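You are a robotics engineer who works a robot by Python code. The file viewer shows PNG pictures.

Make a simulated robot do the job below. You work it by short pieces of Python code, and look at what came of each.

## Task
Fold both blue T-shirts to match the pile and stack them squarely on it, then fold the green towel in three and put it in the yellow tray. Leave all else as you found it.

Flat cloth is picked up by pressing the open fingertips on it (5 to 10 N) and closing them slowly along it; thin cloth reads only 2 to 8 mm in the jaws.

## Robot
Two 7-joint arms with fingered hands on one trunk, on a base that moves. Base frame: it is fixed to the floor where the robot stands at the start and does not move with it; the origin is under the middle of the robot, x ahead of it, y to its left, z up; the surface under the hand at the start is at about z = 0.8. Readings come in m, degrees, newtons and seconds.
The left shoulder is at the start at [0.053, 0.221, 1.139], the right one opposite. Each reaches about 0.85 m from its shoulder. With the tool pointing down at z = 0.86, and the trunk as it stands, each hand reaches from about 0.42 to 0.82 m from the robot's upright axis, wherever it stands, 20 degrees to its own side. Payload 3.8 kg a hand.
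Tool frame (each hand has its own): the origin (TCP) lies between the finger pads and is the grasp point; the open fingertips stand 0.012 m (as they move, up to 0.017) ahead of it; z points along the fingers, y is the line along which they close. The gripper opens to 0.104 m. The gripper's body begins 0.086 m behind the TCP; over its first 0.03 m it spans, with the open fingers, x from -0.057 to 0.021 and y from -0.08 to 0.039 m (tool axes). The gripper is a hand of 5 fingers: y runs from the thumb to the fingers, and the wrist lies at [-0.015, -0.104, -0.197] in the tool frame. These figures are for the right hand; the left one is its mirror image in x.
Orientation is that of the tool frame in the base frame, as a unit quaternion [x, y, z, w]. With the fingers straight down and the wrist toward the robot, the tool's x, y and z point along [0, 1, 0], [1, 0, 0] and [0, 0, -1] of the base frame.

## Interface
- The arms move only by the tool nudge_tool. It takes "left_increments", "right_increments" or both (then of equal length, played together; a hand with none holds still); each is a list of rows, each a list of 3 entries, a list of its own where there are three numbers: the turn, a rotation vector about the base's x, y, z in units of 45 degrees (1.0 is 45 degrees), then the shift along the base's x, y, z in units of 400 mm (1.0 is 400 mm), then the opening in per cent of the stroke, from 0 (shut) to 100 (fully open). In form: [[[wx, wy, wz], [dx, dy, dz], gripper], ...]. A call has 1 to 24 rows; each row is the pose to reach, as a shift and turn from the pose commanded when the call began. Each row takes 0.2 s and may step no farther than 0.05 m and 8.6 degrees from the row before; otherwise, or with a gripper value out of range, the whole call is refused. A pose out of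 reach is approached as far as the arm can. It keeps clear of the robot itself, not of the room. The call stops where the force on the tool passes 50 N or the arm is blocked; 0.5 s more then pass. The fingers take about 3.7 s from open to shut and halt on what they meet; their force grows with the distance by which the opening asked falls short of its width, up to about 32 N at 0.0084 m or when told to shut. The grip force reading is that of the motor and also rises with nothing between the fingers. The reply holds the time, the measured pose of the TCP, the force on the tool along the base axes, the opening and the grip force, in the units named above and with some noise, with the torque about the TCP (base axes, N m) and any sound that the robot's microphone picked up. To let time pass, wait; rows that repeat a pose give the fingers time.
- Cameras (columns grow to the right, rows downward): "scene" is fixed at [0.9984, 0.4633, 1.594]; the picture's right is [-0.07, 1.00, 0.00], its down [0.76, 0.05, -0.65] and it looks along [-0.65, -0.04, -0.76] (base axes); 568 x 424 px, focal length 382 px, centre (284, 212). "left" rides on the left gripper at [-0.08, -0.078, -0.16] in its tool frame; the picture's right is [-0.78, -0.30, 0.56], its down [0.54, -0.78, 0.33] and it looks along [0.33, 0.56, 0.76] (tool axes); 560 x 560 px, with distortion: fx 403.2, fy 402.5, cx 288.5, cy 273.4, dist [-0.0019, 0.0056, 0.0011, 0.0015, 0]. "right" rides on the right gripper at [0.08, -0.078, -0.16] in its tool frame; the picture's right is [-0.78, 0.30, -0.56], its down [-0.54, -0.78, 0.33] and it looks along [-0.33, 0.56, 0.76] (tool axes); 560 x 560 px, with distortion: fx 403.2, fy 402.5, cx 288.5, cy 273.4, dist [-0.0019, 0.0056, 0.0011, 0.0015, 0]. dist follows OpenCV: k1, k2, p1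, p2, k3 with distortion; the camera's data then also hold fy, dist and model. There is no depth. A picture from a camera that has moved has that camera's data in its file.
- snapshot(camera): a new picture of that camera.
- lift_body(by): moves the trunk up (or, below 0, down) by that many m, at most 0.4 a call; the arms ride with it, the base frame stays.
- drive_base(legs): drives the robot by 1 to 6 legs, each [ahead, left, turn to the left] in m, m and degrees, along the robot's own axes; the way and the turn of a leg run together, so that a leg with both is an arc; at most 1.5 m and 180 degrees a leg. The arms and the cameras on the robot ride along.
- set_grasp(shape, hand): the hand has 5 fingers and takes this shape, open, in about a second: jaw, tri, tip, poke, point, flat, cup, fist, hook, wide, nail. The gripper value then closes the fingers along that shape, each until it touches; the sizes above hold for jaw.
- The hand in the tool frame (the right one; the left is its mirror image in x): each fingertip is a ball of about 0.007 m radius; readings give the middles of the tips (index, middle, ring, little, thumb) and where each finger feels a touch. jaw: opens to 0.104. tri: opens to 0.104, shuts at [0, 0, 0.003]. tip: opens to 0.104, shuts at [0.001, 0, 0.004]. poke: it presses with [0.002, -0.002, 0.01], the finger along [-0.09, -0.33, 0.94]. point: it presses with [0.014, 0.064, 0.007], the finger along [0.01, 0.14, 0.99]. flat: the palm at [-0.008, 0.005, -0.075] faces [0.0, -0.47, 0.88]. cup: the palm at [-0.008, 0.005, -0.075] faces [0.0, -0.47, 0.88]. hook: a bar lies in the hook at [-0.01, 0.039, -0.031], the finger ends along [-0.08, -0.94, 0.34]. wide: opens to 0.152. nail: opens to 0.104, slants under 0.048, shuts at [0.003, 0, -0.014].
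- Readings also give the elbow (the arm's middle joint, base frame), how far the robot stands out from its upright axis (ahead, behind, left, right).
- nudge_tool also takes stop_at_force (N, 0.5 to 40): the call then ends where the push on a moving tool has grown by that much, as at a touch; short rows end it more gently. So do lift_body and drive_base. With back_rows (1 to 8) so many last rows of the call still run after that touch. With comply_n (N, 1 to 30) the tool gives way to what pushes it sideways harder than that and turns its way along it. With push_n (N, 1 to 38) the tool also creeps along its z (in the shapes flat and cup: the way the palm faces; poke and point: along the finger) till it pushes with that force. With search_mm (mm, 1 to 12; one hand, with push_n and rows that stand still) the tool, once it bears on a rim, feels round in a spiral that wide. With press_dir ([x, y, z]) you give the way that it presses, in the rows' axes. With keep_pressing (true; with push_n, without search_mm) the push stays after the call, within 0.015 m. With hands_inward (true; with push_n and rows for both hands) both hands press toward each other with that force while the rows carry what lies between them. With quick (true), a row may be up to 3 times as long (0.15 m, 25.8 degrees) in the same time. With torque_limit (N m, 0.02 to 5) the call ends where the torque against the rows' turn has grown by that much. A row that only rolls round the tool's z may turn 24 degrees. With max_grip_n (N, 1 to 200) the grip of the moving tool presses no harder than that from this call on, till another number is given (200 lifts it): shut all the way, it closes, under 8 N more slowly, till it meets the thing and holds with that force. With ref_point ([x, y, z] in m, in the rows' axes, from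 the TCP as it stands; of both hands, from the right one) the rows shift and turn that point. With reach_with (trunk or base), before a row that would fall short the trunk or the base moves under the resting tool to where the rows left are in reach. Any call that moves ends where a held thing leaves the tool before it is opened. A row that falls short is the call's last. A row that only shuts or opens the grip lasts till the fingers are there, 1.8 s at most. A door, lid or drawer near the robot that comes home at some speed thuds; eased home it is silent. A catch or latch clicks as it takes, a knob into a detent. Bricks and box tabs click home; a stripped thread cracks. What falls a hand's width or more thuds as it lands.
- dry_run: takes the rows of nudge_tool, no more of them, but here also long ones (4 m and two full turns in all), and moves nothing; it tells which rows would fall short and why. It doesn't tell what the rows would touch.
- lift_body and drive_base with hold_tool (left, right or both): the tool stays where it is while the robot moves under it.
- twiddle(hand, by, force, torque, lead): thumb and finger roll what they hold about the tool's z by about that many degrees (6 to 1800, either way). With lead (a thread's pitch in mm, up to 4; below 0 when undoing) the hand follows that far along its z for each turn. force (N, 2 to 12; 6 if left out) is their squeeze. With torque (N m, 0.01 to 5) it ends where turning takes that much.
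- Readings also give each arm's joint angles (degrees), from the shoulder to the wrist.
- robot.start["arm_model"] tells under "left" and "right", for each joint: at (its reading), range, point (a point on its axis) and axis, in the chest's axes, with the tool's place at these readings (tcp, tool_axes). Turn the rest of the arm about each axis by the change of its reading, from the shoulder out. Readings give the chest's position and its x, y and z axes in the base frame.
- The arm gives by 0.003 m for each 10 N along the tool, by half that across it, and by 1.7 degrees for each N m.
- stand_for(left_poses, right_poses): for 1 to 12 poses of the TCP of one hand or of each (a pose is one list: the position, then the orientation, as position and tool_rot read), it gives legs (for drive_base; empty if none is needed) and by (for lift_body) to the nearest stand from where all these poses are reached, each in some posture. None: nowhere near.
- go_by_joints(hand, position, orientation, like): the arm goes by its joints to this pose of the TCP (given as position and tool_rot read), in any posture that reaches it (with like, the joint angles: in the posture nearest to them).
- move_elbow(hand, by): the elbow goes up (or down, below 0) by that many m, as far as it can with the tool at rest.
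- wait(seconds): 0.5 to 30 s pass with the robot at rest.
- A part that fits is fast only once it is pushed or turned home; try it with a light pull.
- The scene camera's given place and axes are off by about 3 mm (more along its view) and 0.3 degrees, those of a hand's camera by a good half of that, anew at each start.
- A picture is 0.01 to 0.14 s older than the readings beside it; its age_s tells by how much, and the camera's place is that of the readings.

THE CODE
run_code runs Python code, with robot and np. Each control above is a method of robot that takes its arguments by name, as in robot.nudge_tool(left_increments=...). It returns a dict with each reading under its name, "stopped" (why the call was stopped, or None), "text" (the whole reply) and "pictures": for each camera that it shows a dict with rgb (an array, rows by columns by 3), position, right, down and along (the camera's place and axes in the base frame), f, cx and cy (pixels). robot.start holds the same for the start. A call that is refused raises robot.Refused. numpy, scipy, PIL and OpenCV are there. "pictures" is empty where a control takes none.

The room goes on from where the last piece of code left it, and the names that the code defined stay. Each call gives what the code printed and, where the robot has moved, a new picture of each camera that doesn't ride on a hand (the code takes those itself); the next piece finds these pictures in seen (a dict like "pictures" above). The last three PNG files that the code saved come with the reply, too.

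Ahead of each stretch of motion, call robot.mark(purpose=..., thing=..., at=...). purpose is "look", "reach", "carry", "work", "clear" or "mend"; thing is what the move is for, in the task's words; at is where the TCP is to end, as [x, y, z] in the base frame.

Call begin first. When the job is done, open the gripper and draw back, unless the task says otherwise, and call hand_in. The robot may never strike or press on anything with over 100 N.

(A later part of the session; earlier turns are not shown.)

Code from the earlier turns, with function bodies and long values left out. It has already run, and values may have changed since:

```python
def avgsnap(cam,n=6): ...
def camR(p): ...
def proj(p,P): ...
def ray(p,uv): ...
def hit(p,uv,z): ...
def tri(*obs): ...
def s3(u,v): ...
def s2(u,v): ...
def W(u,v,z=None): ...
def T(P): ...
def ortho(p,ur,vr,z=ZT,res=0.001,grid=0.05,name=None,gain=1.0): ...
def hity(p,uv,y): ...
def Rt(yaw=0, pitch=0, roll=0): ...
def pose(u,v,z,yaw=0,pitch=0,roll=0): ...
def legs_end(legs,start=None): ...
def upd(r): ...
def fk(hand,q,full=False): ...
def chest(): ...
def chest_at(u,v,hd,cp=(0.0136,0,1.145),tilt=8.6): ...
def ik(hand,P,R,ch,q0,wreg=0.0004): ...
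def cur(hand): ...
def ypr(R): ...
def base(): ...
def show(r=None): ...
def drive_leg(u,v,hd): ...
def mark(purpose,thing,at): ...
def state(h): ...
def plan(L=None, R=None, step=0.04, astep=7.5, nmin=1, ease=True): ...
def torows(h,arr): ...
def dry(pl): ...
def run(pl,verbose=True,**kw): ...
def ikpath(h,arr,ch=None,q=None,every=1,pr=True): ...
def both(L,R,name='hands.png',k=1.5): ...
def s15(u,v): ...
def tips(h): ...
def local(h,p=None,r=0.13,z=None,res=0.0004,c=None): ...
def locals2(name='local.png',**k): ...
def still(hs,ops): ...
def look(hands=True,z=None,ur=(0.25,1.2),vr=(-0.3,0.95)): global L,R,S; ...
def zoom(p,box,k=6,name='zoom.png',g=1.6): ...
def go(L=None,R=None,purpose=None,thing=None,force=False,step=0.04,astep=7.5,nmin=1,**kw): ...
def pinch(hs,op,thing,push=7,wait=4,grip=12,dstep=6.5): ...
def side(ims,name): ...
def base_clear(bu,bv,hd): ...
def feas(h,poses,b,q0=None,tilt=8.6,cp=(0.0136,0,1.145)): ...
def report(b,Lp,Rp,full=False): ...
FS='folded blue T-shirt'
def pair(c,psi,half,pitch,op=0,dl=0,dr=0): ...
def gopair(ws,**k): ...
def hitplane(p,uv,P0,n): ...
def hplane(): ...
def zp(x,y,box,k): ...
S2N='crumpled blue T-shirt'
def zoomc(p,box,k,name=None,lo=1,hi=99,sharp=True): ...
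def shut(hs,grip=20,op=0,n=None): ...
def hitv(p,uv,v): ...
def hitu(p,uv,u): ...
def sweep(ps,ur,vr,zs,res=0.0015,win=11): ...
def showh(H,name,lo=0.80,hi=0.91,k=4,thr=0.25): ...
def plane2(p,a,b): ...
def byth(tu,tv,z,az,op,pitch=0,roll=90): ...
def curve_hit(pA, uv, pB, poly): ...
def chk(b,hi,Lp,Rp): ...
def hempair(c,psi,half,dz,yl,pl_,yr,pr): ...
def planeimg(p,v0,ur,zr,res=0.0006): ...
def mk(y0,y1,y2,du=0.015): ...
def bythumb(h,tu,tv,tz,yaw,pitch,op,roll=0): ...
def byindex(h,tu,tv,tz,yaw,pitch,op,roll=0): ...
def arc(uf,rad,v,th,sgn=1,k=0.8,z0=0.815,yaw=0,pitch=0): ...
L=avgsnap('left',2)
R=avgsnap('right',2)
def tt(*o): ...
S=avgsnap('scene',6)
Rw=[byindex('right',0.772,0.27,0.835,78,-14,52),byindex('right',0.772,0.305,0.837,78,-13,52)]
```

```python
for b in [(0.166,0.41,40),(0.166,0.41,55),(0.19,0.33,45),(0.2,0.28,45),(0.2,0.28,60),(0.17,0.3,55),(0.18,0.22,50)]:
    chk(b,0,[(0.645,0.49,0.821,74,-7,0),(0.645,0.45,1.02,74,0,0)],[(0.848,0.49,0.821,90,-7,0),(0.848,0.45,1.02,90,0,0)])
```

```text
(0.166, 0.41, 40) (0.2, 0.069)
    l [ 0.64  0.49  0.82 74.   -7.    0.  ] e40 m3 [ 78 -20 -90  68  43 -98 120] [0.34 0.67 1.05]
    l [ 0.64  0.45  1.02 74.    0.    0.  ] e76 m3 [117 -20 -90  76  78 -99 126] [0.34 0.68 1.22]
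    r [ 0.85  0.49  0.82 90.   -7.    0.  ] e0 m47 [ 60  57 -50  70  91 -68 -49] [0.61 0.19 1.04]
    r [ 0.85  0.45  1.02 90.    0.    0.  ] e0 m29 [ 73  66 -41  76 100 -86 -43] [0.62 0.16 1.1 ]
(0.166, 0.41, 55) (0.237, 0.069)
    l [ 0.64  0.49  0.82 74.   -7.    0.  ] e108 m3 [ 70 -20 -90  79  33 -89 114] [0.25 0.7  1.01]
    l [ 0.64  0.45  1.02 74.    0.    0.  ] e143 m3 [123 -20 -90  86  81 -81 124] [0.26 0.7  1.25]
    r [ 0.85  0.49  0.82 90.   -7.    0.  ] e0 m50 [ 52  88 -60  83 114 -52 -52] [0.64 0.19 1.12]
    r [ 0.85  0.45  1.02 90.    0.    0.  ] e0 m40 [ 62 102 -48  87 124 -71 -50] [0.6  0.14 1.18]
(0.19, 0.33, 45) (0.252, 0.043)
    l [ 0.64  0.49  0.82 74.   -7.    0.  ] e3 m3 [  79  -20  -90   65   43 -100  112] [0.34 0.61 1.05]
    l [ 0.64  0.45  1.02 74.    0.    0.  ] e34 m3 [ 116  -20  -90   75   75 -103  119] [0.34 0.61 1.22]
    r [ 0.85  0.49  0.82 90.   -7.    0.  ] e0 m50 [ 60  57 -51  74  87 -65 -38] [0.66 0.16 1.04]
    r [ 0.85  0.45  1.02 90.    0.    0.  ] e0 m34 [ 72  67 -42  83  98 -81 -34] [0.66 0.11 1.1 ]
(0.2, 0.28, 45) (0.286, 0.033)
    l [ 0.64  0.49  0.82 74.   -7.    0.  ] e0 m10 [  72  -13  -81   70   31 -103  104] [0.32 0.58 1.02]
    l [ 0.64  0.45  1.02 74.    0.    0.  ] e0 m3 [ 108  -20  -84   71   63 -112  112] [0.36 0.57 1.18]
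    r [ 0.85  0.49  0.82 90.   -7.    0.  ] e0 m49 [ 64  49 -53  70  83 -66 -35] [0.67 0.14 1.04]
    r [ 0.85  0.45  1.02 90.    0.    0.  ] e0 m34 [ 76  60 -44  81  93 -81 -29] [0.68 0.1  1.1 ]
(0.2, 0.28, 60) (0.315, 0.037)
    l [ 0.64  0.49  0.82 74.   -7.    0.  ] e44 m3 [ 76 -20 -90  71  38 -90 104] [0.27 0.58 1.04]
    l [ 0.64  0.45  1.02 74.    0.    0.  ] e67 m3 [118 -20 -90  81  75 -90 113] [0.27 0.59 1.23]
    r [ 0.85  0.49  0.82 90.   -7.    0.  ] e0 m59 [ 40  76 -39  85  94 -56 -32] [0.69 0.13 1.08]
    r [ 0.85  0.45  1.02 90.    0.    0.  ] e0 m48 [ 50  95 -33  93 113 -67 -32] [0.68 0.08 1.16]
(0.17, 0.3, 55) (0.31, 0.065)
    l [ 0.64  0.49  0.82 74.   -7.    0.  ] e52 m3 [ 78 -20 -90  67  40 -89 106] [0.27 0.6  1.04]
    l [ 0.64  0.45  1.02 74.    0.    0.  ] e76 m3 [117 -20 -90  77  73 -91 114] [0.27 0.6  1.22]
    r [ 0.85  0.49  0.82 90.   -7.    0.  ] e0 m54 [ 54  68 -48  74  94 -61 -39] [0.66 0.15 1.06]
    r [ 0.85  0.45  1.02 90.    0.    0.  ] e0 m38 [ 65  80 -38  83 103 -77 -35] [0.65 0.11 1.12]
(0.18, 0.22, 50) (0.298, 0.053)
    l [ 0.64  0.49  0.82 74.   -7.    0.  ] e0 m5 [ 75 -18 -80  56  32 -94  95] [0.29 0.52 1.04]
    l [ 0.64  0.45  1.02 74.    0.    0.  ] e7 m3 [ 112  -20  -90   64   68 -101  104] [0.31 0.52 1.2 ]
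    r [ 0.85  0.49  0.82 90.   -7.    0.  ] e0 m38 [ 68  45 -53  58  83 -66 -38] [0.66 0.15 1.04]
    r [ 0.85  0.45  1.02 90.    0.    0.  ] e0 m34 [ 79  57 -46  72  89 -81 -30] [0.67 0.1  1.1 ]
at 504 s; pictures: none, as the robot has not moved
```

```python
for b in [(0.216,0.277,25.7),(0.216,0.32,25.7),(0.2,0.36,15),(0.166,0.41,0),(0.2,0.40,5)]:
    chk(b,0,[(0.645,0.49,0.821,74,-7,0),(0.645,0.45,0.93,74,0,0),(0.645,0.42,1.02,74,10,0)],[(0.848,0.49,0.821,90,-7,0),(0.848,0.45,0.93,90,0,0),(0.848,0.42,1.02,90,10,0)])
```

```text
(0.216, 0.277, 25.7) (0.25, 0.029)
    l [ 0.64  0.49  0.82 74.   -7.    0.  ] e0 m3 [  70   15  -78   95   37 -112  118] [0.38 0.65 1.01]
    l [ 0.64  0.45  0.93 74.    0.    0.  ] e0 m3 [ 102    7  -95   97   67 -112  133] [0.43 0.63 1.15]
    l [ 0.64  0.42  1.02 74.   10.    0.  ] e0 m3 [ 124   -4 -102   91   84 -112  135] [0.43 0.57 1.26]
    r [ 0.85  0.49  0.82 90.   -7.    0.  ] e0 m21 [ 77  13 -60  41  79 -68 -46] [0.63 0.18 1.05]
    r [ 0.85  0.45  0.93 90.    0.    0.  ] e0 m41 [ 79  28 -54  63  84 -74 -39] [0.64 0.11 1.06]
    r [ 0.85  0.42  1.02 90.   10.    0.  ] e0 m38 [ 79  36 -46  71  92 -77 -38] [0.64 0.07 1.08]
(0.216, 0.32, 25.7) (0.213, 0.029)
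    l [ 0.64  0.49  0.82 74.   -7.    0.  ] e0 m3 [  74    9  -83   93   41 -112  124] [0.4  0.67 1.02]
    l [ 0.64  0.45  0.93 74.    0.    0.  ] e0 m3 [ 103    0  -96   92   70 -112  137] [0.44 0.64 1.16]
    l [ 0.64  0.42  1.02 74.   10.    0.  ] e0 m3 [ 125  -12 -102   85   87 -112  137] [0.43 0.57 1.26]
    r [ 0.85  0.49  0.82 90.   -7.    0.  ] e0 m34 [ 74  23 -60  54  80 -69 -44] [0.63 0.18 1.04]
    r [ 0.85  0.45  0.93 90.    0.    0.  ] e0 m40 [ 76  35 -53  70  87 -75 -39] [0.64 0.11 1.06]
    r [ 0.85  0.42  1.02 90.   10.    0.  ] e0 m37 [ 77  42 -44  76  95 -78 -39] [0.64 0.08 1.07]
(0.2, 0.36, 15) (0.176, 0.06)
    l [ 0.64  0.49  0.82 74.   -7.    0.  ] e0 m3 [  78   15  -87   96   50 -112  135] [0.44 0.7  1.04]
    l [ 0.64  0.45  0.93 74.    0.    0.  ] e0 m3 [ 106    4  -99   93   76 -112  144] [0.48 0.65 1.17]
    l [ 0.64  0.42  1.02 74.   10.    0.  ] e0 m3 [ 128   -9 -107   85   94 -112  142] [0.46 0.58 1.27]
    r [ 0.85  0.49  0.82 90.   -7.    0.  ] e0 m5 [ 81   2 -59  25  81 -70 -61] [0.58 0.25 1.07]
    r [ 0.85  0.45  0.93 90.    0.    0.  ] e0 m31 [ 82  19 -53  51  86 -79 -51] [0.59 0.16 1.07]
    r [ 0.85  0.42  1.02 90.   10.    0.  ] e0 m32 [ 83  26 -46  58  93 -83 -50] [0.6  0.13 1.09]
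(0.166, 0.41, 0) (0.146, 0.124)
    l [ 0.64  0.49  0.82 74.   -7.    0.  ] e0 m3 [  81   24  -87   97   56 -112  144] [0.48 0.72 1.05]
    l [ 0.64  0.45  0.93 74.    0.    0.  ] e0 m3 [ 109   12 -103   92   82 -112  150] [0.51 0.66 1.18]
    l [ 0.64  0.42  1.02 74.   10.    0.  ] e0 m3 [ 130   -3 -114   82  100 -112  145] [0.47 0.59 1.28]
    r [ 0.85  0.49  0.82 90.   -7.    0.  ] e60 m-9 [ 87 -13 -80  11 104 -61 -74] [0.49 0.28 1.09]
    r [ 0.85  0.45  0.93 90.    0.    0.  ] e35 m-9 [ 95  -8 -69  11 104 -74 -75] [0.5  0.26 1.13]
    r [ 0.85  0.42  1.02 90.   10.    0.  ] e27 m-9 [101  -3 -61  11 107 -81 -76] [0.51 0.23 1.16]
(0.2, 0.4, 5) (0.137, 0.079)
    l [ 0.64  0.49  0.82 74.   -7.    0.  ] e0 m3 [  82   21  -91  101   57 -112  146] [0.5  0.73 1.06]
    l [ 0.64  0.45  0.93 74.    0.    0.  ] e0 m3 [ 109    9 -102   97   83 -112  153] [0.52 0.67 1.19]
    l [ 0.64  0.42  1.02 74.   10.    0.  ] e0 m3 [ 131   -5 -111   86  102 -112  148] [0.49 0.59 1.28]
    r [ 0.85  0.49  0.82 90.   -7.    0.  ] e17 m-9 [ 86 -10 -73  11  97 -67 -71] [0.54 0.29 1.09]
    r [ 0.85  0.45  0.93 90.    0.    0.  ] e0 m12 [ 91   5 -68  32 101 -77 -64] [0.56 0.21 1.11]
    r [ 0.85  0.42  1.02 90.   10.    0.  ] e0 m21 [ 94  15 -61  41 107 -81 -61] [0.56 0.16 1.13]
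at 504 s; pictures: none, as the robot has not moved
```

```python
for b in [(0.216,0.277,25.7),(0.21,0.275,37)]:
  for yl in (62,72):
    chk(b,0,[(0.645,0.49,0.821,yl,-7,0),(0.645,0.43,0.95,yl,5,0)],[(0.848,0.49,0.821,88,-7,0),(0.848,0.43,0.95,88,5,0)])
    chk(b,1,[(0.645,0.43,1.15,yl,5,0),(0.64,0.40,1.19,yl-3,10,0)],[(0.848,0.43,1.15,88,5,0),(0.843,0.39,1.19,85,10,0)])
```

```text
(0.216, 0.277, 25.7) (0.25, 0.029)
    l [ 0.64  0.49  0.82 62.   -7.    0.  ] e0 m7 [  68   18  -76  100   33 -108  106] [0.37 0.66 1.  ]
    l [ 0.64  0.43  0.95 62.    5.    0.  ] e0 m3 [ 104    6  -95  101   62 -112  126] [0.43 0.63 1.16]
    r [ 0.85  0.49  0.82 88.   -7.    0.  ] e0 m23 [ 77  14 -61  43  79 -67 -43] [0.63 0.18 1.05]
    r [ 0.85  0.43  0.95 88.    5.    0.  ] e0 m43 [ 76  34 -51  71  87 -72 -37] [0.64 0.08 1.06]
(0.216, 0.277, 25.7) (0.25, 0.029)
    l [ 0.64  0.43  1.15 62.    5.    0.  ] e0 m3 [  97    6  -92   96   61 -112  120] [0.41 0.61 1.34]
    l [ 0.64  0.4   1.19 59.   10.    0.  ] e0 m3 [ 106    0  -94   95   67 -112  121] [0.41 0.58 1.39]
    r [ 0.85  0.43  1.15 88.    5.    0.  ] e0 m39 [ 75  29 -53  59  89 -74 -41] [0.62 0.09 1.26]
    r [ 0.84  0.39  1.19 85.   10.    0.  ] e0 m41 [ 72  39 -48  71  93 -74 -36] [0.62 0.04 1.25]
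(0.216, 0.277, 25.7) (0.25, 0.029)
    l [ 0.64  0.49  0.82 72.   -7.    0.  ] e0 m3 [  69   15  -76   96   34 -112  115] [0.38 0.65 1.  ]
    l [ 0.64  0.43  0.95 72.    5.    0.  ] e0 m3 [ 109    2  -99   95   71 -112  135] [0.44 0.61 1.19]
    r [ 0.85  0.49  0.82 88.   -7.    0.  ] e0 m23 [ 77  14 -61  43  79 -67 -43] [0.63 0.18 1.05]
    r [ 0.85  0.43  0.95 88.    5.    0.  ] e0 m43 [ 76  34 -51  71  87 -72 -37] [0.64 0.08 1.06]
(0.216, 0.277, 25.7) (0.25, 0.029)
    l [ 0.64  0.43  1.15 72.    5.    0.  ] e0 m3 [ 102    2  -97   90   70 -112  129] [0.41 0.59 1.37]
    l [ 0.64  0.4   1.19 69.   10.    0.  ] e0 m3 [ 111   -5  -99   89   77 -112  129] [0.41 0.56 1.41]
    r [ 0.85  0.43  1.15 88.    5.    0.  ] e0 m39 [ 75  29 -53  59  89 -74 -41] [0.62 0.09 1.26]
    r [ 0.84  0.39  1.19 85.   10.    0.  ] e0 m41 [ 72  39 -48  71  93 -74 -36] [0.62 0.04 1.25]
(0.21, 0.275, 37) (0.27, 0.026)
    l [ 0.64  0.49  0.82 62.   -7.    0.  ] e0 m12 [  71    3  -80   87   32 -103  100] [0.34 0.63 1.01]
    l [ 0.64  0.43  0.95 62.    5.    0.  ] e0 m3 [  97   -8  -89   90   51 -112  115] [0.39 0.6  1.13]
    r [ 0.85  0.49  0.82 88.   -7.    0.  ] e0 m42 [ 70  35 -58  62  79 -66 -34] [0.66 0.15 1.03]
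    r [ 0.85  0.43  0.95 88.    5.    0.  ] e0 m46 [ 69  54 -47  82  92 -69 -33] [0.66 0.06 1.06]
(0.21, 0.275, 37) (0.27, 0.026)
    l [ 0.64  0.43  1.15 62.    5.    0.  ] e0 m3 [  89   -8  -85   85   49 -112  108] [0.37 0.58 1.31]
    l [ 0.64  0.4   1.19 59.   10.    0.  ] e0 m3 [  99  -12  -88   86   56 -112  110] [0.37 0.56 1.36]
    r [ 0.85  0.43  1.15 88.    5.    0.  ] e0 m42 [ 68  48 -49  73  92 -73 -35] [0.65 0.07 1.25]
    r [ 0.84  0.39  1.19 85.   10.    0.  ] e0 m44 [ 65  58 -44  82  97 -71 -32] [0.64 0.02 1.26]
(0.21, 0.275, 37) (0.27, 0.026)
    l [ 0.64  0.49  0.82 72.   -7.    0.  ] e0 m8 [  70    0  -79   83   32 -107  108] [0.34 0.62 1.01]
    l [ 0.64  0.43  0.95 72.    5.    0.  ] e0 m3 [ 103  -12  -94   84   61 -112  125] [0.4  0.58 1.16]
    r [ 0.85  0.49  0.82 88.   -7.    0.  ] e0 m42 [ 70  35 -58  62  79 -66 -34] [0.66 0.15 1.03]
    r [ 0.85  0.43  0.95 88.    5.    0.  ] e0 m46 [ 69  54 -47  82  92 -69 -33] [0.66 0.06 1.06]
(0.21, 0.275, 37) (0.27, 0.026)
    l [ 0.64  0.43  1.15 72.    5.    0.  ] e0 m3 [  96  -12  -91   78   60 -112  118] [0.37 0.56 1.34]
    l [ 0.64  0.4   1.19 69.   10.    0.  ] e0 m3 [ 106  -16  -93   78   66 -112  119] [0.37 0.54 1.38]
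    r [ 0.85  0.43  1.15 88.    5.    0.  ] e0 m42 [ 68  48 -49  73  92 -73 -35] [0.65 0.07 1.25]
    r [ 0.84  0.39  1.19 85.   10.    0.  ] e0 m44 [ 65  58 -44  82  97 -71 -32] [0.64 0.02 1.26]
at 504 s; pictures: none, as the robot has not moved
```

```python
Lw=[(0.585,0.54,0.94,45,-2,0,52),(0.62,0.51,0.915,60,-5,0,52),(0.635,0.495,0.895,66,-7,0,52)]
Rw=[(0.775,0.275,0.885,79,-12,0,52),(0.82,0.38,0.91,85,-9,0,52),(0.848,0.475,0.895,88,-7,0,52)]
go(L=Lw,R=Rw,purpose='reach',thing=FS)
look(ur=(0.5,1.0),vr=(0.1,0.7))
zoomc(S,(355,100,485,205),8,'z1.png')
```

```text
stopped: None []
t 506.3 base [ 0.216  0.277 25.7  ] trunk [-0.218, 0.238] out [0.73, 0.39, 0.35, 0.37]
left [0.635 0.495 0.896] [65.9 -6.8  0.2] F [-0.9 -0.   0.4] gap 0.0528 gf 0.1 q [  93   20  -90  104   59 -106  120] el [0.39 0.69 1.11]
right [0.847 0.475 0.896] [87.8 -7.2 -0.1] F [-0.2  0.1  0. ] gap 0.0532 gf 0.0 q [ 81  19 -59  53  79 -75 -37] el [0.64 0.15 1.07]
at 506 s; pictures: scene, map.png, hands.png, z1.png
```

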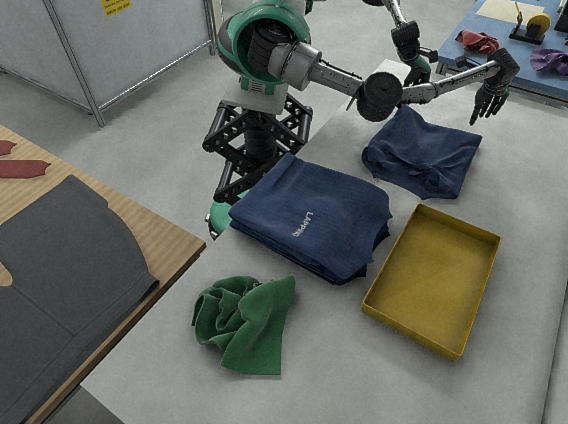

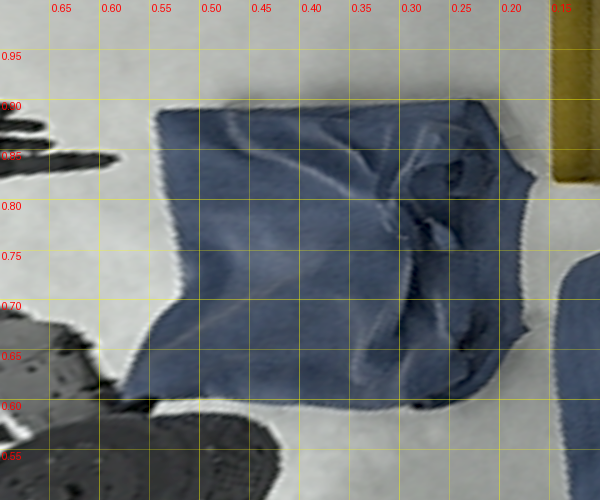

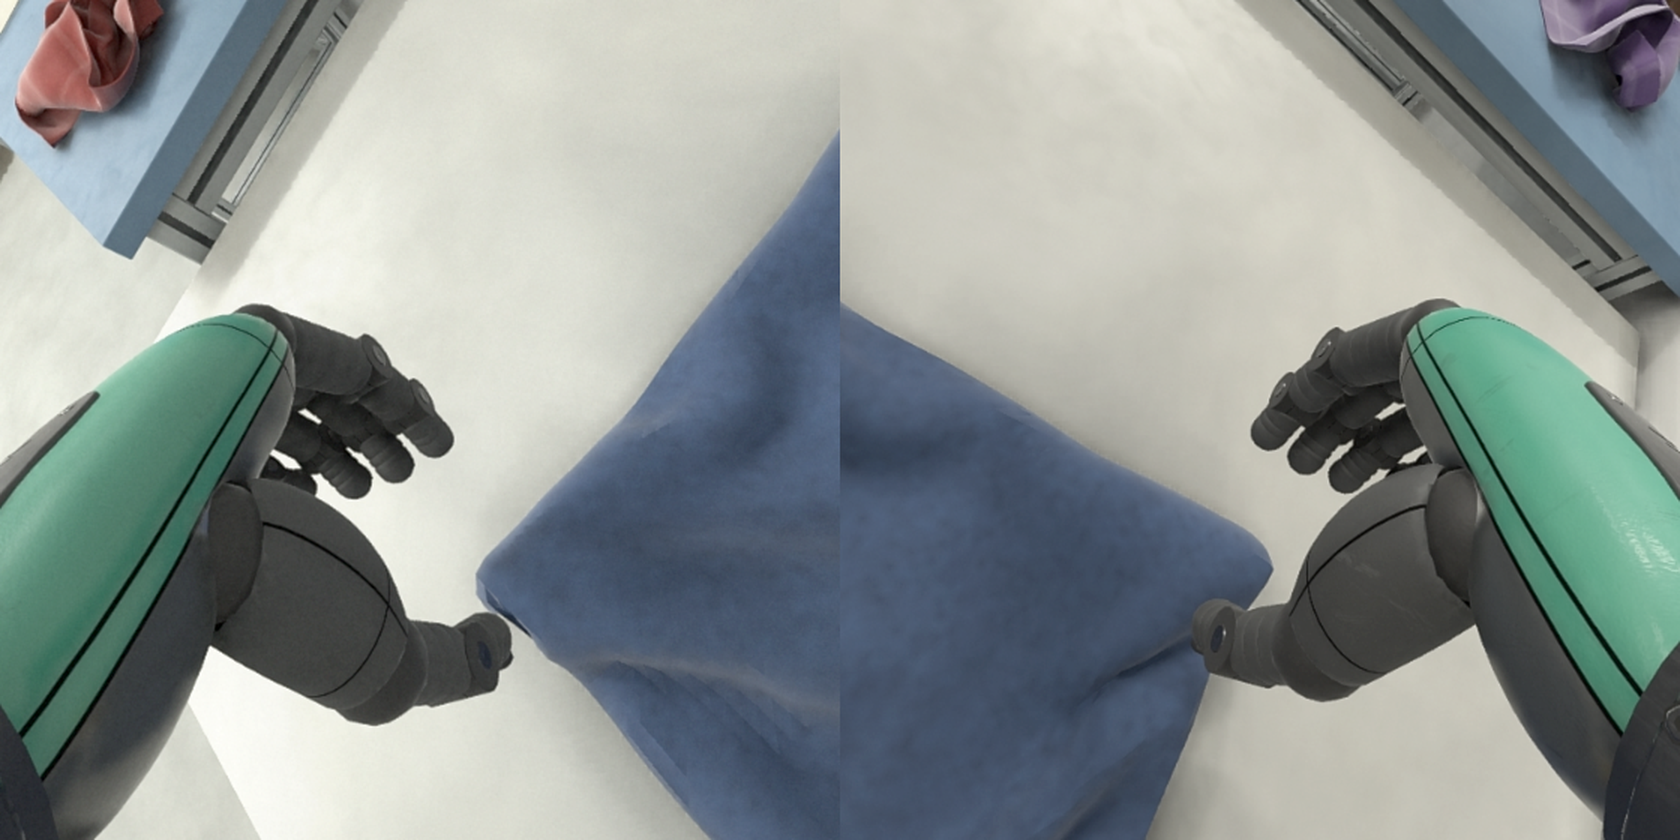

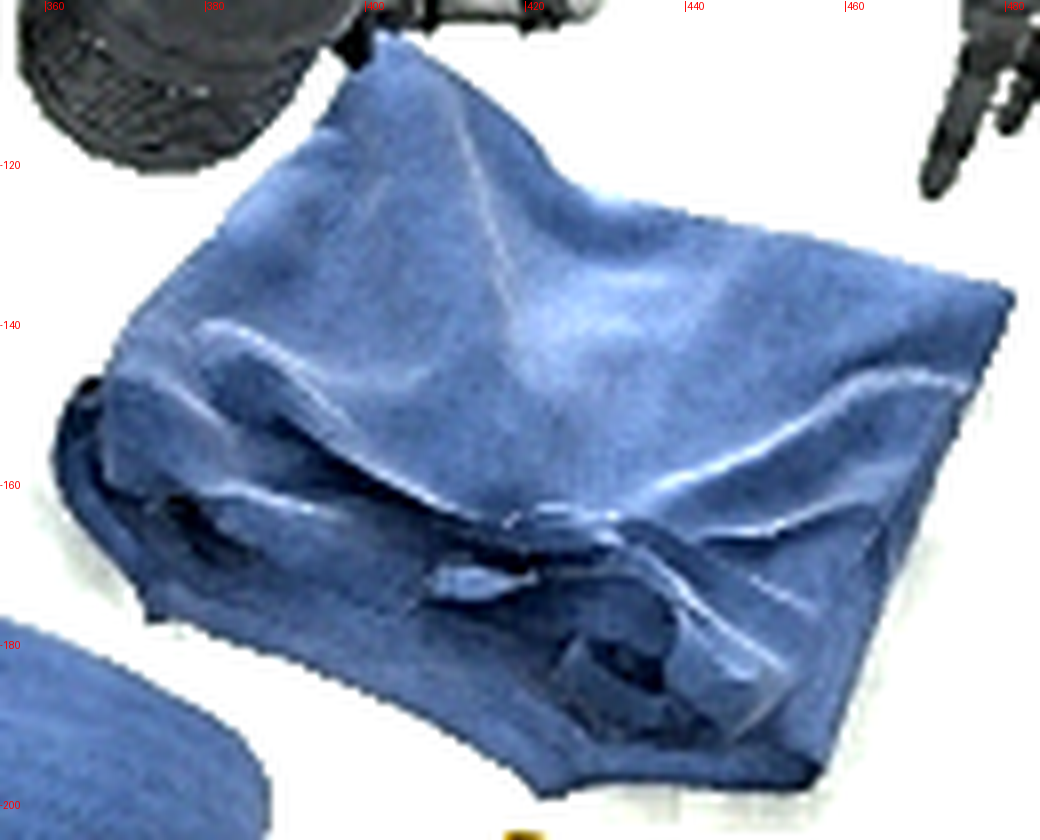

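```python
for o in [((L,(322,380)),(S,(402.5,103.5))),((R,(287,376)),(S,(480.7,136.3)))]:
    p,e=tri(*o); print(T(p).round(3),np.round(e,4))
for uv in [(320,378),(345,352),(385,314),(422,274),(460,224),(500,174)]:
    print(uv,[T(hit(L,uv,z)).round(3) for z in (0.815,0.83,0.845)])
for uv in [(286,372),(270,353),(220,326),(175,304),(120,270),(60,238),(1,204)]:
    print(uv,[T(hit(R,uv,z)).round(3) for z in (0.81,0.82,0.83)])
for uv in [(402.5,103.5),(410,108),(418,114),(425,122),(440,126),(460,131),(480,135)]:
    print(uv,[T(hit(S,uv,z)).round(3) for z in (0.82,0.835,0.85)])
```

```text
[0.621 0.49  0.859] [0.0006 0.0006]
[0.886 0.479 0.842] [0.0012 0.0012]
(320, 378) [array([0.607, 0.51 , 0.815]), array([0.612, 0.504, 0.83 ]), array([0.616, 0.498, 0.845])]
(345, 352) [array([0.632, 0.506, 0.815]), array([0.635, 0.5  , 0.83 ]), array([0.638, 0.495, 0.845])]
(385, 314) [array([0.667, 0.5  , 0.815]), array([0.668, 0.494, 0.83 ]), array([0.67 , 0.489, 0.845])]
(422, 274) [array([0.701, 0.496, 0.815]), array([0.7 , 0.49, 0.83]), array([0.699, 0.485, 0.845])]
(460, 224) [array([0.739, 0.495, 0.815]), array([0.736, 0.49 , 0.83 ]), array([0.732, 0.484, 0.845])]
(500, 174) [array([0.775, 0.493, 0.815]), array([0.77 , 0.488, 0.83 ]), array([0.765, 0.483, 0.845])]
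(286, 372) [array([0.9  , 0.489, 0.81 ]), array([0.895, 0.487, 0.82 ]), array([0.889, 0.484, 0.83 ])]
(270, 353) [array([0.883, 0.496, 0.81 ]), array([0.878, 0.493, 0.82 ]), array([0.874, 0.49 , 0.83 ])]
(220, 326) [array([0.841, 0.496, 0.81 ]), array([0.838, 0.493, 0.82 ]), array([0.835, 0.49 , 0.83 ])]
(175, 304) [array([0.808, 0.495, 0.81 ]), array([0.806, 0.492, 0.82 ]), array([0.804, 0.489, 0.83 ])]
(120, 270) [array([0.769, 0.497, 0.81 ]), array([0.768, 0.494, 0.82 ]), array([0.768, 0.491, 0.83 ])]
(60, 238) [array([0.732, 0.497, 0.81 ]), array([0.733, 0.494, 0.82 ]), array([0.734, 0.491, 0.83 ])]
(1, 204) [array([0.698, 0.498, 0.81 ]), array([0.701, 0.495, 0.82 ]), array([0.703, 0.492, 0.83 ])]
(402.5, 103.5) [array([0.608, 0.551, 0.82 ]), array([0.613, 0.528, 0.835]), array([0.619, 0.504, 0.85 ])]
(410, 108) [array([0.64 , 0.539, 0.82 ]), array([0.645, 0.516, 0.835]), array([0.65 , 0.493, 0.85 ])]
(418, 114) [array([0.676, 0.521, 0.82 ]), array([0.68 , 0.498, 0.835]), array([0.684, 0.475, 0.85 ])]
(425, 122) [array([0.711, 0.49 , 0.82 ]), array([0.714, 0.468, 0.835]), array([0.718, 0.446, 0.85 ])]
(440, 126) [array([0.76 , 0.496, 0.82 ]), array([0.762, 0.474, 0.835]), array([0.765, 0.451, 0.85 ])]
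(460, 131) [array([0.823, 0.505, 0.82 ]), array([0.824, 0.483, 0.835]), array([0.825, 0.46 , 0.85 ])]
(480, 135) [array([0.883, 0.519, 0.82 ]), array([0.883, 0.497, 0.835]), array([0.883, 0.474, 0.85 ])]
at 506 s; pictures: none, as the robot has not moved
```

```python
Lw=[(0.652,0.493,0.862,66,-7,0,52),(0.652,0.490,0.822,66,-7,0,52)]
Rw=[(0.853,0.481,0.86,88,-7,0,52),(0.853,0.479,0.821,88,-7,0,52)]
go(L=Lw,R=Rw,purpose='reach',thing=FS,step=0.02)
for h in ('left','right'): print(tips(h).round(3))
look(ur=(0.5,1.0),vr=(0.1,0.7))
```

```text
stopped: None []
t 507.8 base [ 0.216  0.277 25.7  ] trunk [-0.218, 0.238] out [0.74, 0.39, 0.35, 0.36]
left [0.652 0.49  0.821] [65.9 -7.1 -0.2] F [-0.9 -0.   0.7] gap 0.0528 gf 0.1 q [ 87  17 -96  96  52 -98 121] el [0.4  0.67 1.08]
right [0.853 0.479 0.82 ] [88.4 -6.8  0.3] F [0.1 0.3 0.2] gap 0.0532 gf 0.1 q [ 76  15 -58  43  78 -68 -45] el [0.63 0.17 1.04]
[[0.672 0.518 0.813]
 [0.655 0.525 0.814]
 [0.642 0.533 0.817]
 [0.629 0.542 0.828]
 [0.638 0.459 0.823]]
[[0.848 0.513 0.812]
 [0.865 0.512 0.813]
 [0.882 0.513 0.816]
 [0.897 0.516 0.828]
 [0.852 0.445 0.822]]
at 508 s; pictures: scene, map.png, hands.png
```

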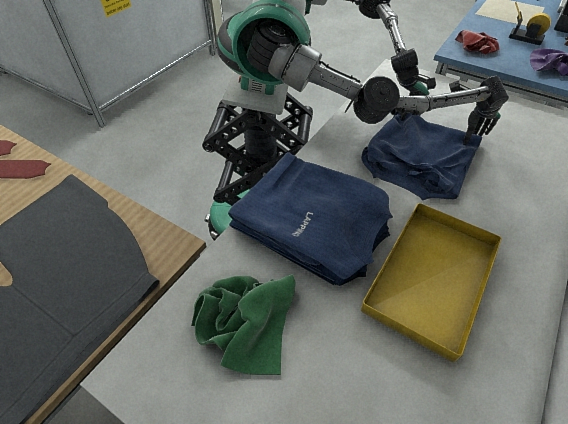

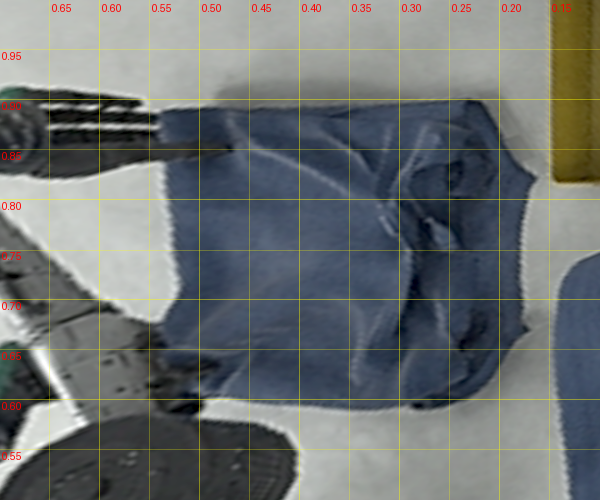

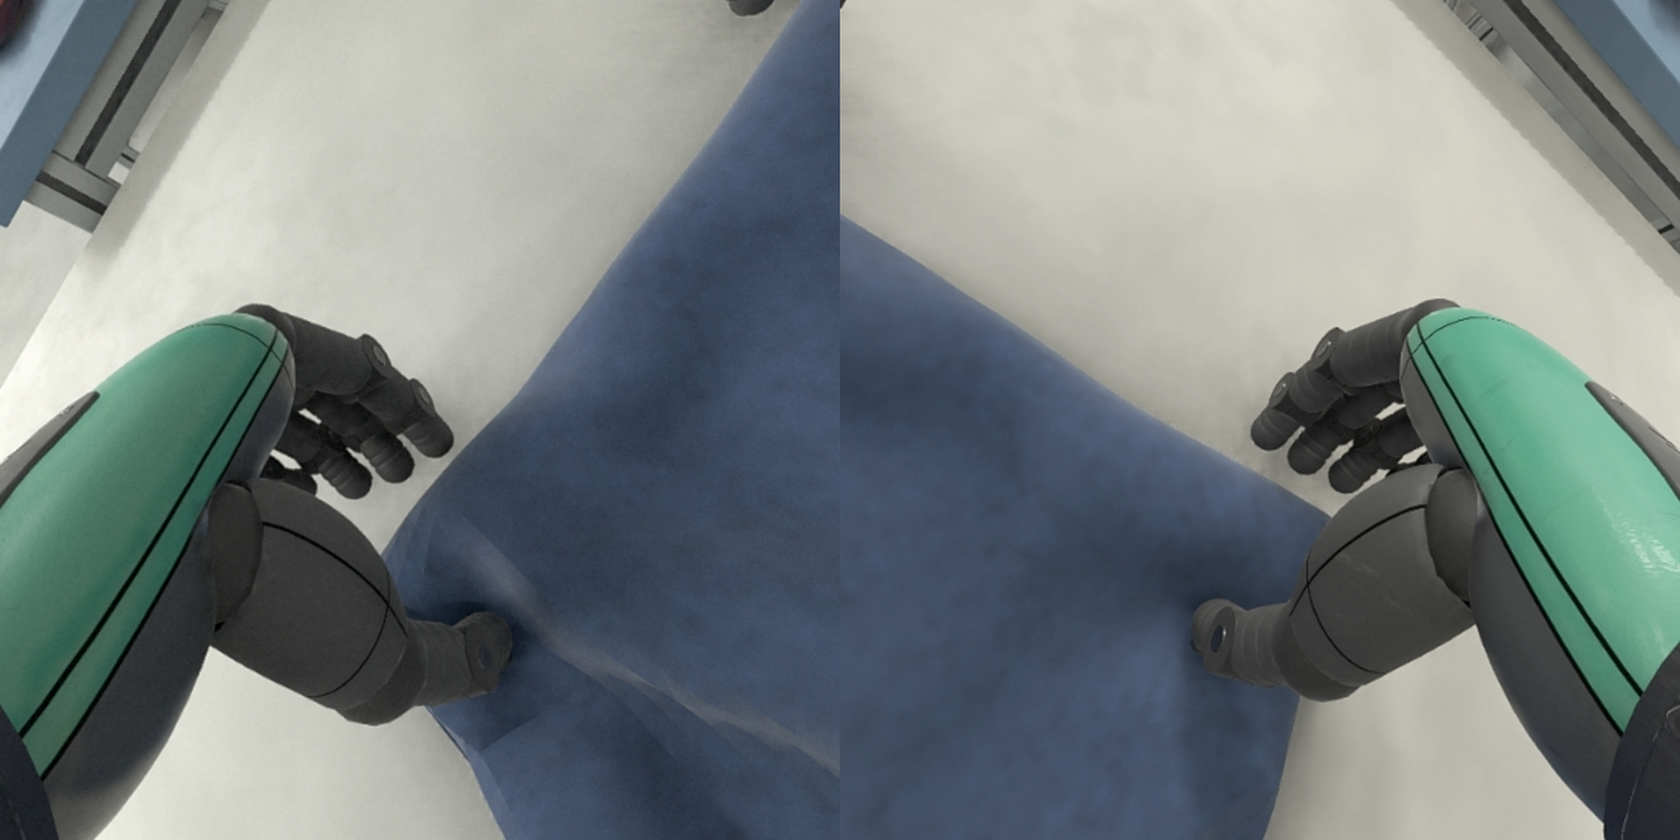

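```python
mark('reach',FS,(0.853,0.476,0.816))
ops=[46,39,32,25,18,11,4,0,0,0]
zs=[0.818,0.816,0.815,0.815,0.815,0.815,0.815,0.815,0.815,0.815]
aL=np.array([[0.652,0.490-0.0005*min(i,6),z+0.001,66,-7,0,o] for i,(o,z) in enumerate(zip(ops,zs))],float)
aR=np.array([[0.853,0.479-0.0005*min(i,6),z,88,-7,0,o] for i,(o,z) in enumerate(zip(ops,zs))],float)
run({'left':aL,'right':aR},max_grip_n=25)
look(ur=(0.5,1.0),vr=(0.1,0.7))
```

```text
stopped: None [('left_mean force', [-1.13, -0.9, 3.26]), ('right_mean force', [-0.6, -0.23, 3.33])]
t 511.3 base [ 0.216  0.277 25.7  ] trunk [-0.218, 0.238] out [0.73, 0.39, 0.35, 0.36]
left [0.651 0.487 0.818] [65.9 -6.8  0.2] F [-1.4  0.5  3.4] gap 0.0077 gf 25.2 q [ 87  16 -96  96  52 -98 121] el [0.4  0.67 1.08]
right [0.853 0.477 0.816] [87.9 -6.9 -0.6] F [-0.4  0.6  3.3] gap 0.0103 gf 24.4 q [ 75  16 -58  44  77 -67 -44] el [0.63 0.17 1.04]
at 512 s; pictures: scene, map.png, hands.png
```

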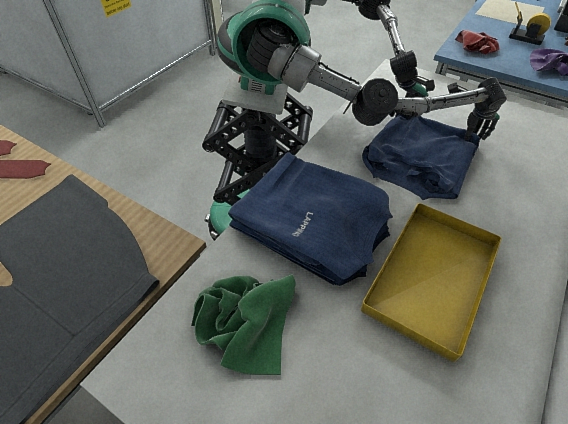

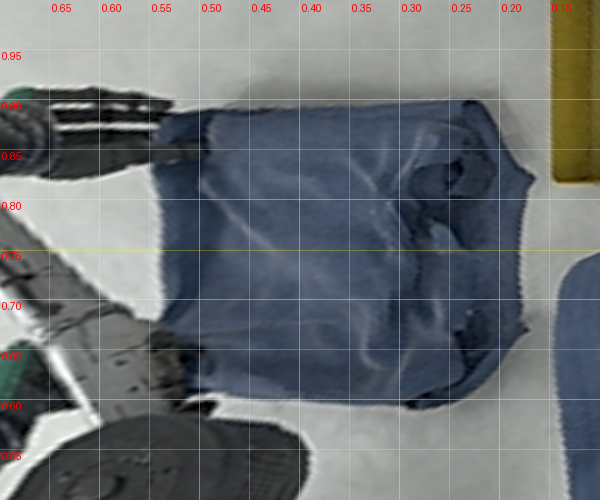

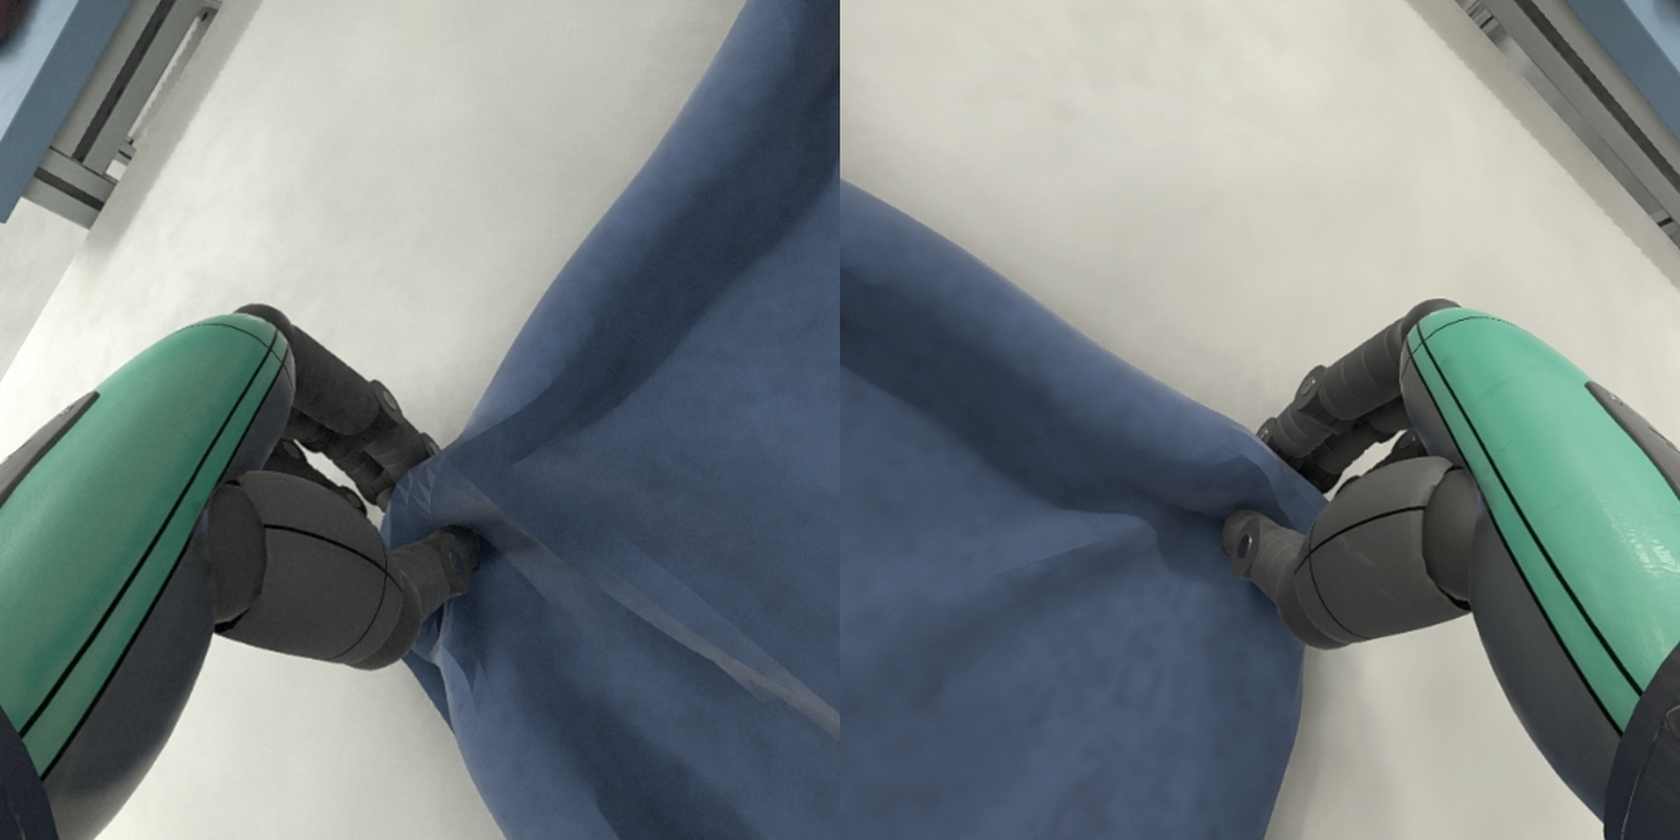

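```python
Lw=[(0.651,0.484,0.845,66,-6,0,0),(0.649,0.462,0.90,66,-1,0,0),(0.648,0.43,0.955,66,5,0,0)]
Rw=[(0.853,0.475,0.843,88,-6,0,0),(0.853,0.456,0.90,88,-1,0,0),(0.853,0.426,0.955,88,5,0,0)]
go(L=Lw,R=Rw,purpose='carry',thing=FS,step=0.025)
mark('carry',FS,(0.853,0.426,1.155))
r=robot.lift_body(by=0.2); upd(r); show(r)
look(ur=(0.5,1.0),vr=(0.1,0.7))
```

```text
stopped: None []
t 513.7 base [ 0.216  0.277 25.7  ] trunk [-0.218, 0.238] out [0.7, 0.39, 0.35, 0.44]
left [0.649 0.43  0.954] [66.   5.  -0.1] F [-0.4 -0.3  0. ] gap 0.0029 gf 25.0 q [ 112    3 -101   98   71 -107  131] el [0.43 0.61 1.2 ]
right [0.853 0.425 0.953] [88.2  4.7  0.5] F [-0.5  0.3 -0.7] gap 0.0066 gf 25.3 q [ 77  34 -50  68  88 -74 -38] el [0.64 0.08 1.06]
stopped: the arm was blocked (the scanner: something stands in the trunk's way); the commanded pose is now the measured one [('stops so far', 1)]
t 516.6 base [ 0.216  0.277 25.7  ] trunk [-0.31, 0.147] out [0.7, 0.39, 0.35, 0.4]
left [0.65  0.43  1.044] [66.3  4.8 -0.1] F [-0.4 -0.2  0. ] gap 0.0029 gf 24.5 q [  94    4  -90   92   56 -115  122] el [0.41 0.61 1.23]
right [0.853 0.426 1.044] [88.   5.  -0.1] F [-0.7  0.2 -0.8] gap 0.0066 gf 25.1 q [ 70  25 -40  58  78 -78 -44] el [0.61 0.11 1.15]
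at 517 s; pictures: scene, map.png, hands.png
```

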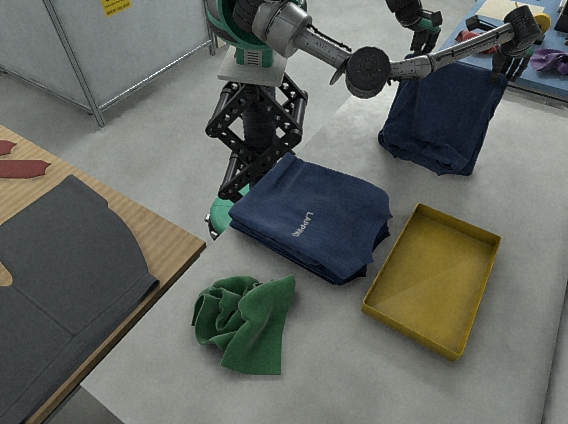

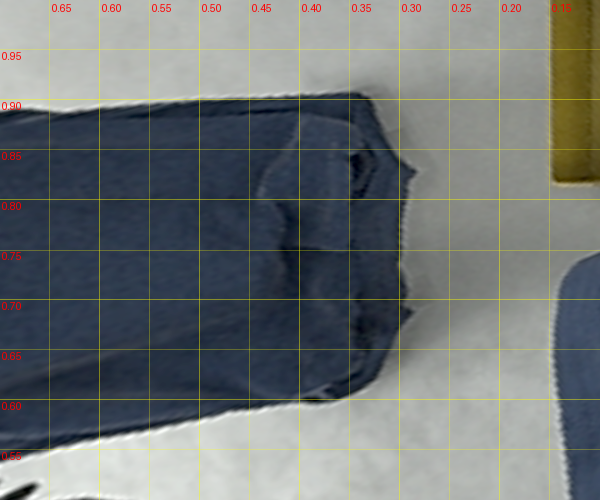

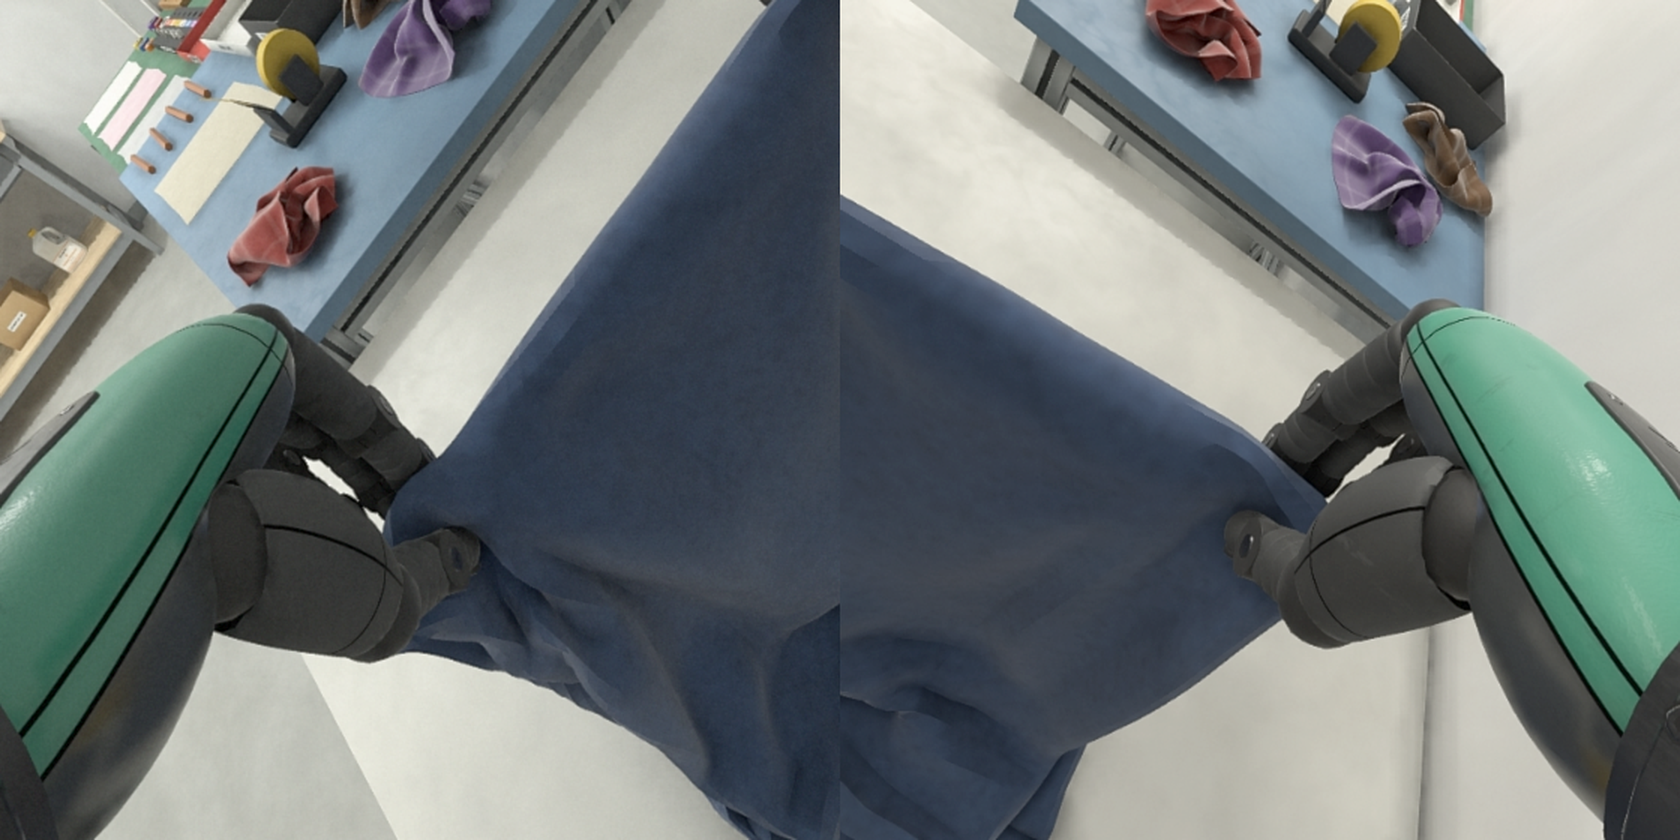

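```python
print(pair((0.7515,0.428,1.044),89,0.1015,5,0,-23,-1))
print(chest())
ws=[pair((0.745,0.415,1.11),87,0.1025,10,0,-21,-1),pair((0.725,0.39,1.165),78,0.1025,14,0,-17,0),pair((0.69,0.36,1.19),55,0.1025,16,0,-13,0),pair((0.68,0.36,1.20),30,0.1025,16,0,-10,2)]
pl=plan(L=[w[0] for w in ws],R=[w[1] for w in ws],step=0.03,astep=6)
print(dry(pl))
ikpath('left',pl['left'],every=2); ikpath('right',pl['right'],every=2)
```

```text
((np.float64(0.7532714192533843), np.float64(0.5294845410583737), 1.044, -24, 5, 0, 0), (np.float64(0.7497285807466156), np.float64(0.32651545894162626), 1.044, -2, 5, 0, 0))
(array([-0.1393,  0.3096,  1.2365]), array([[ 0.0558, -0.9984,  0.0035],
       [ 0.9966,  0.0559,  0.0601],
       [-0.0602,  0.0001,  0.9982]]))
[('every row is in reach', '')]
left [ 0.65  0.44  1.04 63.3   4.8  -0.1 ] err 0.000 0.0 [  94    5  -91   94   55 -112  119] [0.41 0.61 1.24]
left [ 0.67  0.46  1.05 51.32  4.86 -0.08] err 0.000 0.0 [  96   11  -92   97   52 -102  108] [0.39 0.64 1.24]
left [ 0.69  0.47  1.05 39.33  5.03 -0.06] err 0.000 0.0 [ 96  17 -93  99  51 -92  96] [0.38 0.66 1.25]
left [ 0.7   0.49  1.05 27.35  5.31 -0.05] err 0.000 0.0 [ 97  22 -93  99  51 -81  83] [0.36 0.68 1.25]
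left [ 0.72  0.5   1.06 15.37  5.77 -0.03] err 0.000 0.0 [ 96  26 -92  98  53 -70  69] [0.35 0.7  1.25]
left [ 0.73  0.51  1.06  3.56  6.45 -0.02] err 0.000 0.0 [ 96  29 -91  95  59 -61  53] [0.34 0.71 1.25]
left [ 0.74  0.52  1.08 -7.54  7.41 -0.01] err 0.000 0.0 [ 95  30 -88  91  68 -54  35] [0.33 0.71 1.24]
left [  0.75   0.52   1.09 -17.61   8.74  -0.  ] err 0.000 0.0 [ 94  30 -84  87  78 -52  17] [0.33 0.71 1.24]
left [  0.75   0.51   1.12 -25.53  10.89   0.  ] err 0.000 0.0 [ 93  30 -80  84  87 -52   3] [0.33 0.71 1.24]
left [  0.75   0.49   1.17 -29.83  14.22   0.  ] err 0.000 0.0 [ 96  29 -77  85  90 -53   1] [0.34 0.71 1.25]
left [  0.75   0.46   1.18 -39.38  15.6    0.  ] err 0.000 0.0 [ 94  25 -73  80  98 -56 -12] [0.35 0.7  1.25]
left [  0.75   0.44   1.19 -49.85  16.     0.  ] err 0.000 0.0 [ 93  19 -69  72 105 -61 -26] [0.37 0.68 1.24]
left [  0.76   0.42   1.2  -61.08  16.     0.  ] err 0.000 0.0 [ 94  11 -65  58 111 -70 -42] [0.4  0.64 1.25]
left [  0.77   0.41   1.2  -70.    16.     0.  ] err 0.000 0.0 [ 96   0 -63  39 115 -79 -56] [0.42 0.59 1.26]
right [ 0.85  0.42  1.04 85.3   5.   -0.1 ] err 0.000 0.0 [ 69  26 -40  61  77 -77 -40] [0.61 0.1  1.14]
right [ 0.85  0.42  1.05 74.41  5.06 -0.08] err 0.000 0.0 [ 65  30 -39  72  71 -73 -25] [0.61 0.08 1.13]
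right [ 0.85  0.41  1.05 63.35  5.21 -0.06] err 0.000 0.0 [ 61  33 -39  81  63 -72  -9] [0.6  0.06 1.12]
right [ 0.84  0.4   1.05 52.05  5.49 -0.05] err 0.000 0.0 [ 59  36 -39  90  54 -73   7] [0.6  0.04 1.11]
right [ 0.83  0.38  1.06 40.42  5.92 -0.03] err 0.000 0.0 [ 56  38 -39  98  45 -77  23] [0.59 0.03 1.11]
right [ 0.81  0.37  1.06 28.47  6.57 -0.02] err 0.000 0.0 [ 55  39 -39 106  36 -85  38] [0.59 0.02 1.1 ]
right [ 0.79  0.35  1.08 16.52  7.5  -0.01] err 0.000 0.0 [ 54  39 -39 113  29 -95  50] [0.59 0.02 1.1 ]
right [ 0.76  0.33  1.09  4.6   8.78 -0.  ] err 0.000 0.0 [  56   40  -41  119   25 -107   62] [0.59 0.02 1.11]
right [ 0.73  0.31  1.12 -6.36 10.88  0.  ] err 0.000 0.0 [  82   50  -66  125   42 -112   88] [ 0.61 -0.01  1.2 ]
right [  0.7    0.29   1.17 -13.19  14.22   0.  ] err 0.000 0.0 [ 115   51  -93  129   61 -112  105] [ 0.6  -0.02  1.31]
right [  0.66   0.28   1.18 -25.09  15.6    0.  ] err 0.000 0.0 [ 138   42 -111  130   81 -112  125] [0.57 0.01 1.39]
right [  0.63   0.28   1.19 -37.07  16.     0.  ] err 0.000 0.0 [ 148   31 -117  127   97 -112  138] [0.54 0.04 1.44]
right [  0.6    0.29   1.2  -49.05  16.     0.  ] err 0.000 0.0 [ 152   21 -121  119  111 -112  147] [0.51 0.09 1.47]
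right [  0.59   0.31   1.2  -58.    16.     0.  ] err 0.000 0.0 [ 154   12 -124  111  120 -112  152] [0.49 0.12 1.48]
at 517 s; pictures: scene
```

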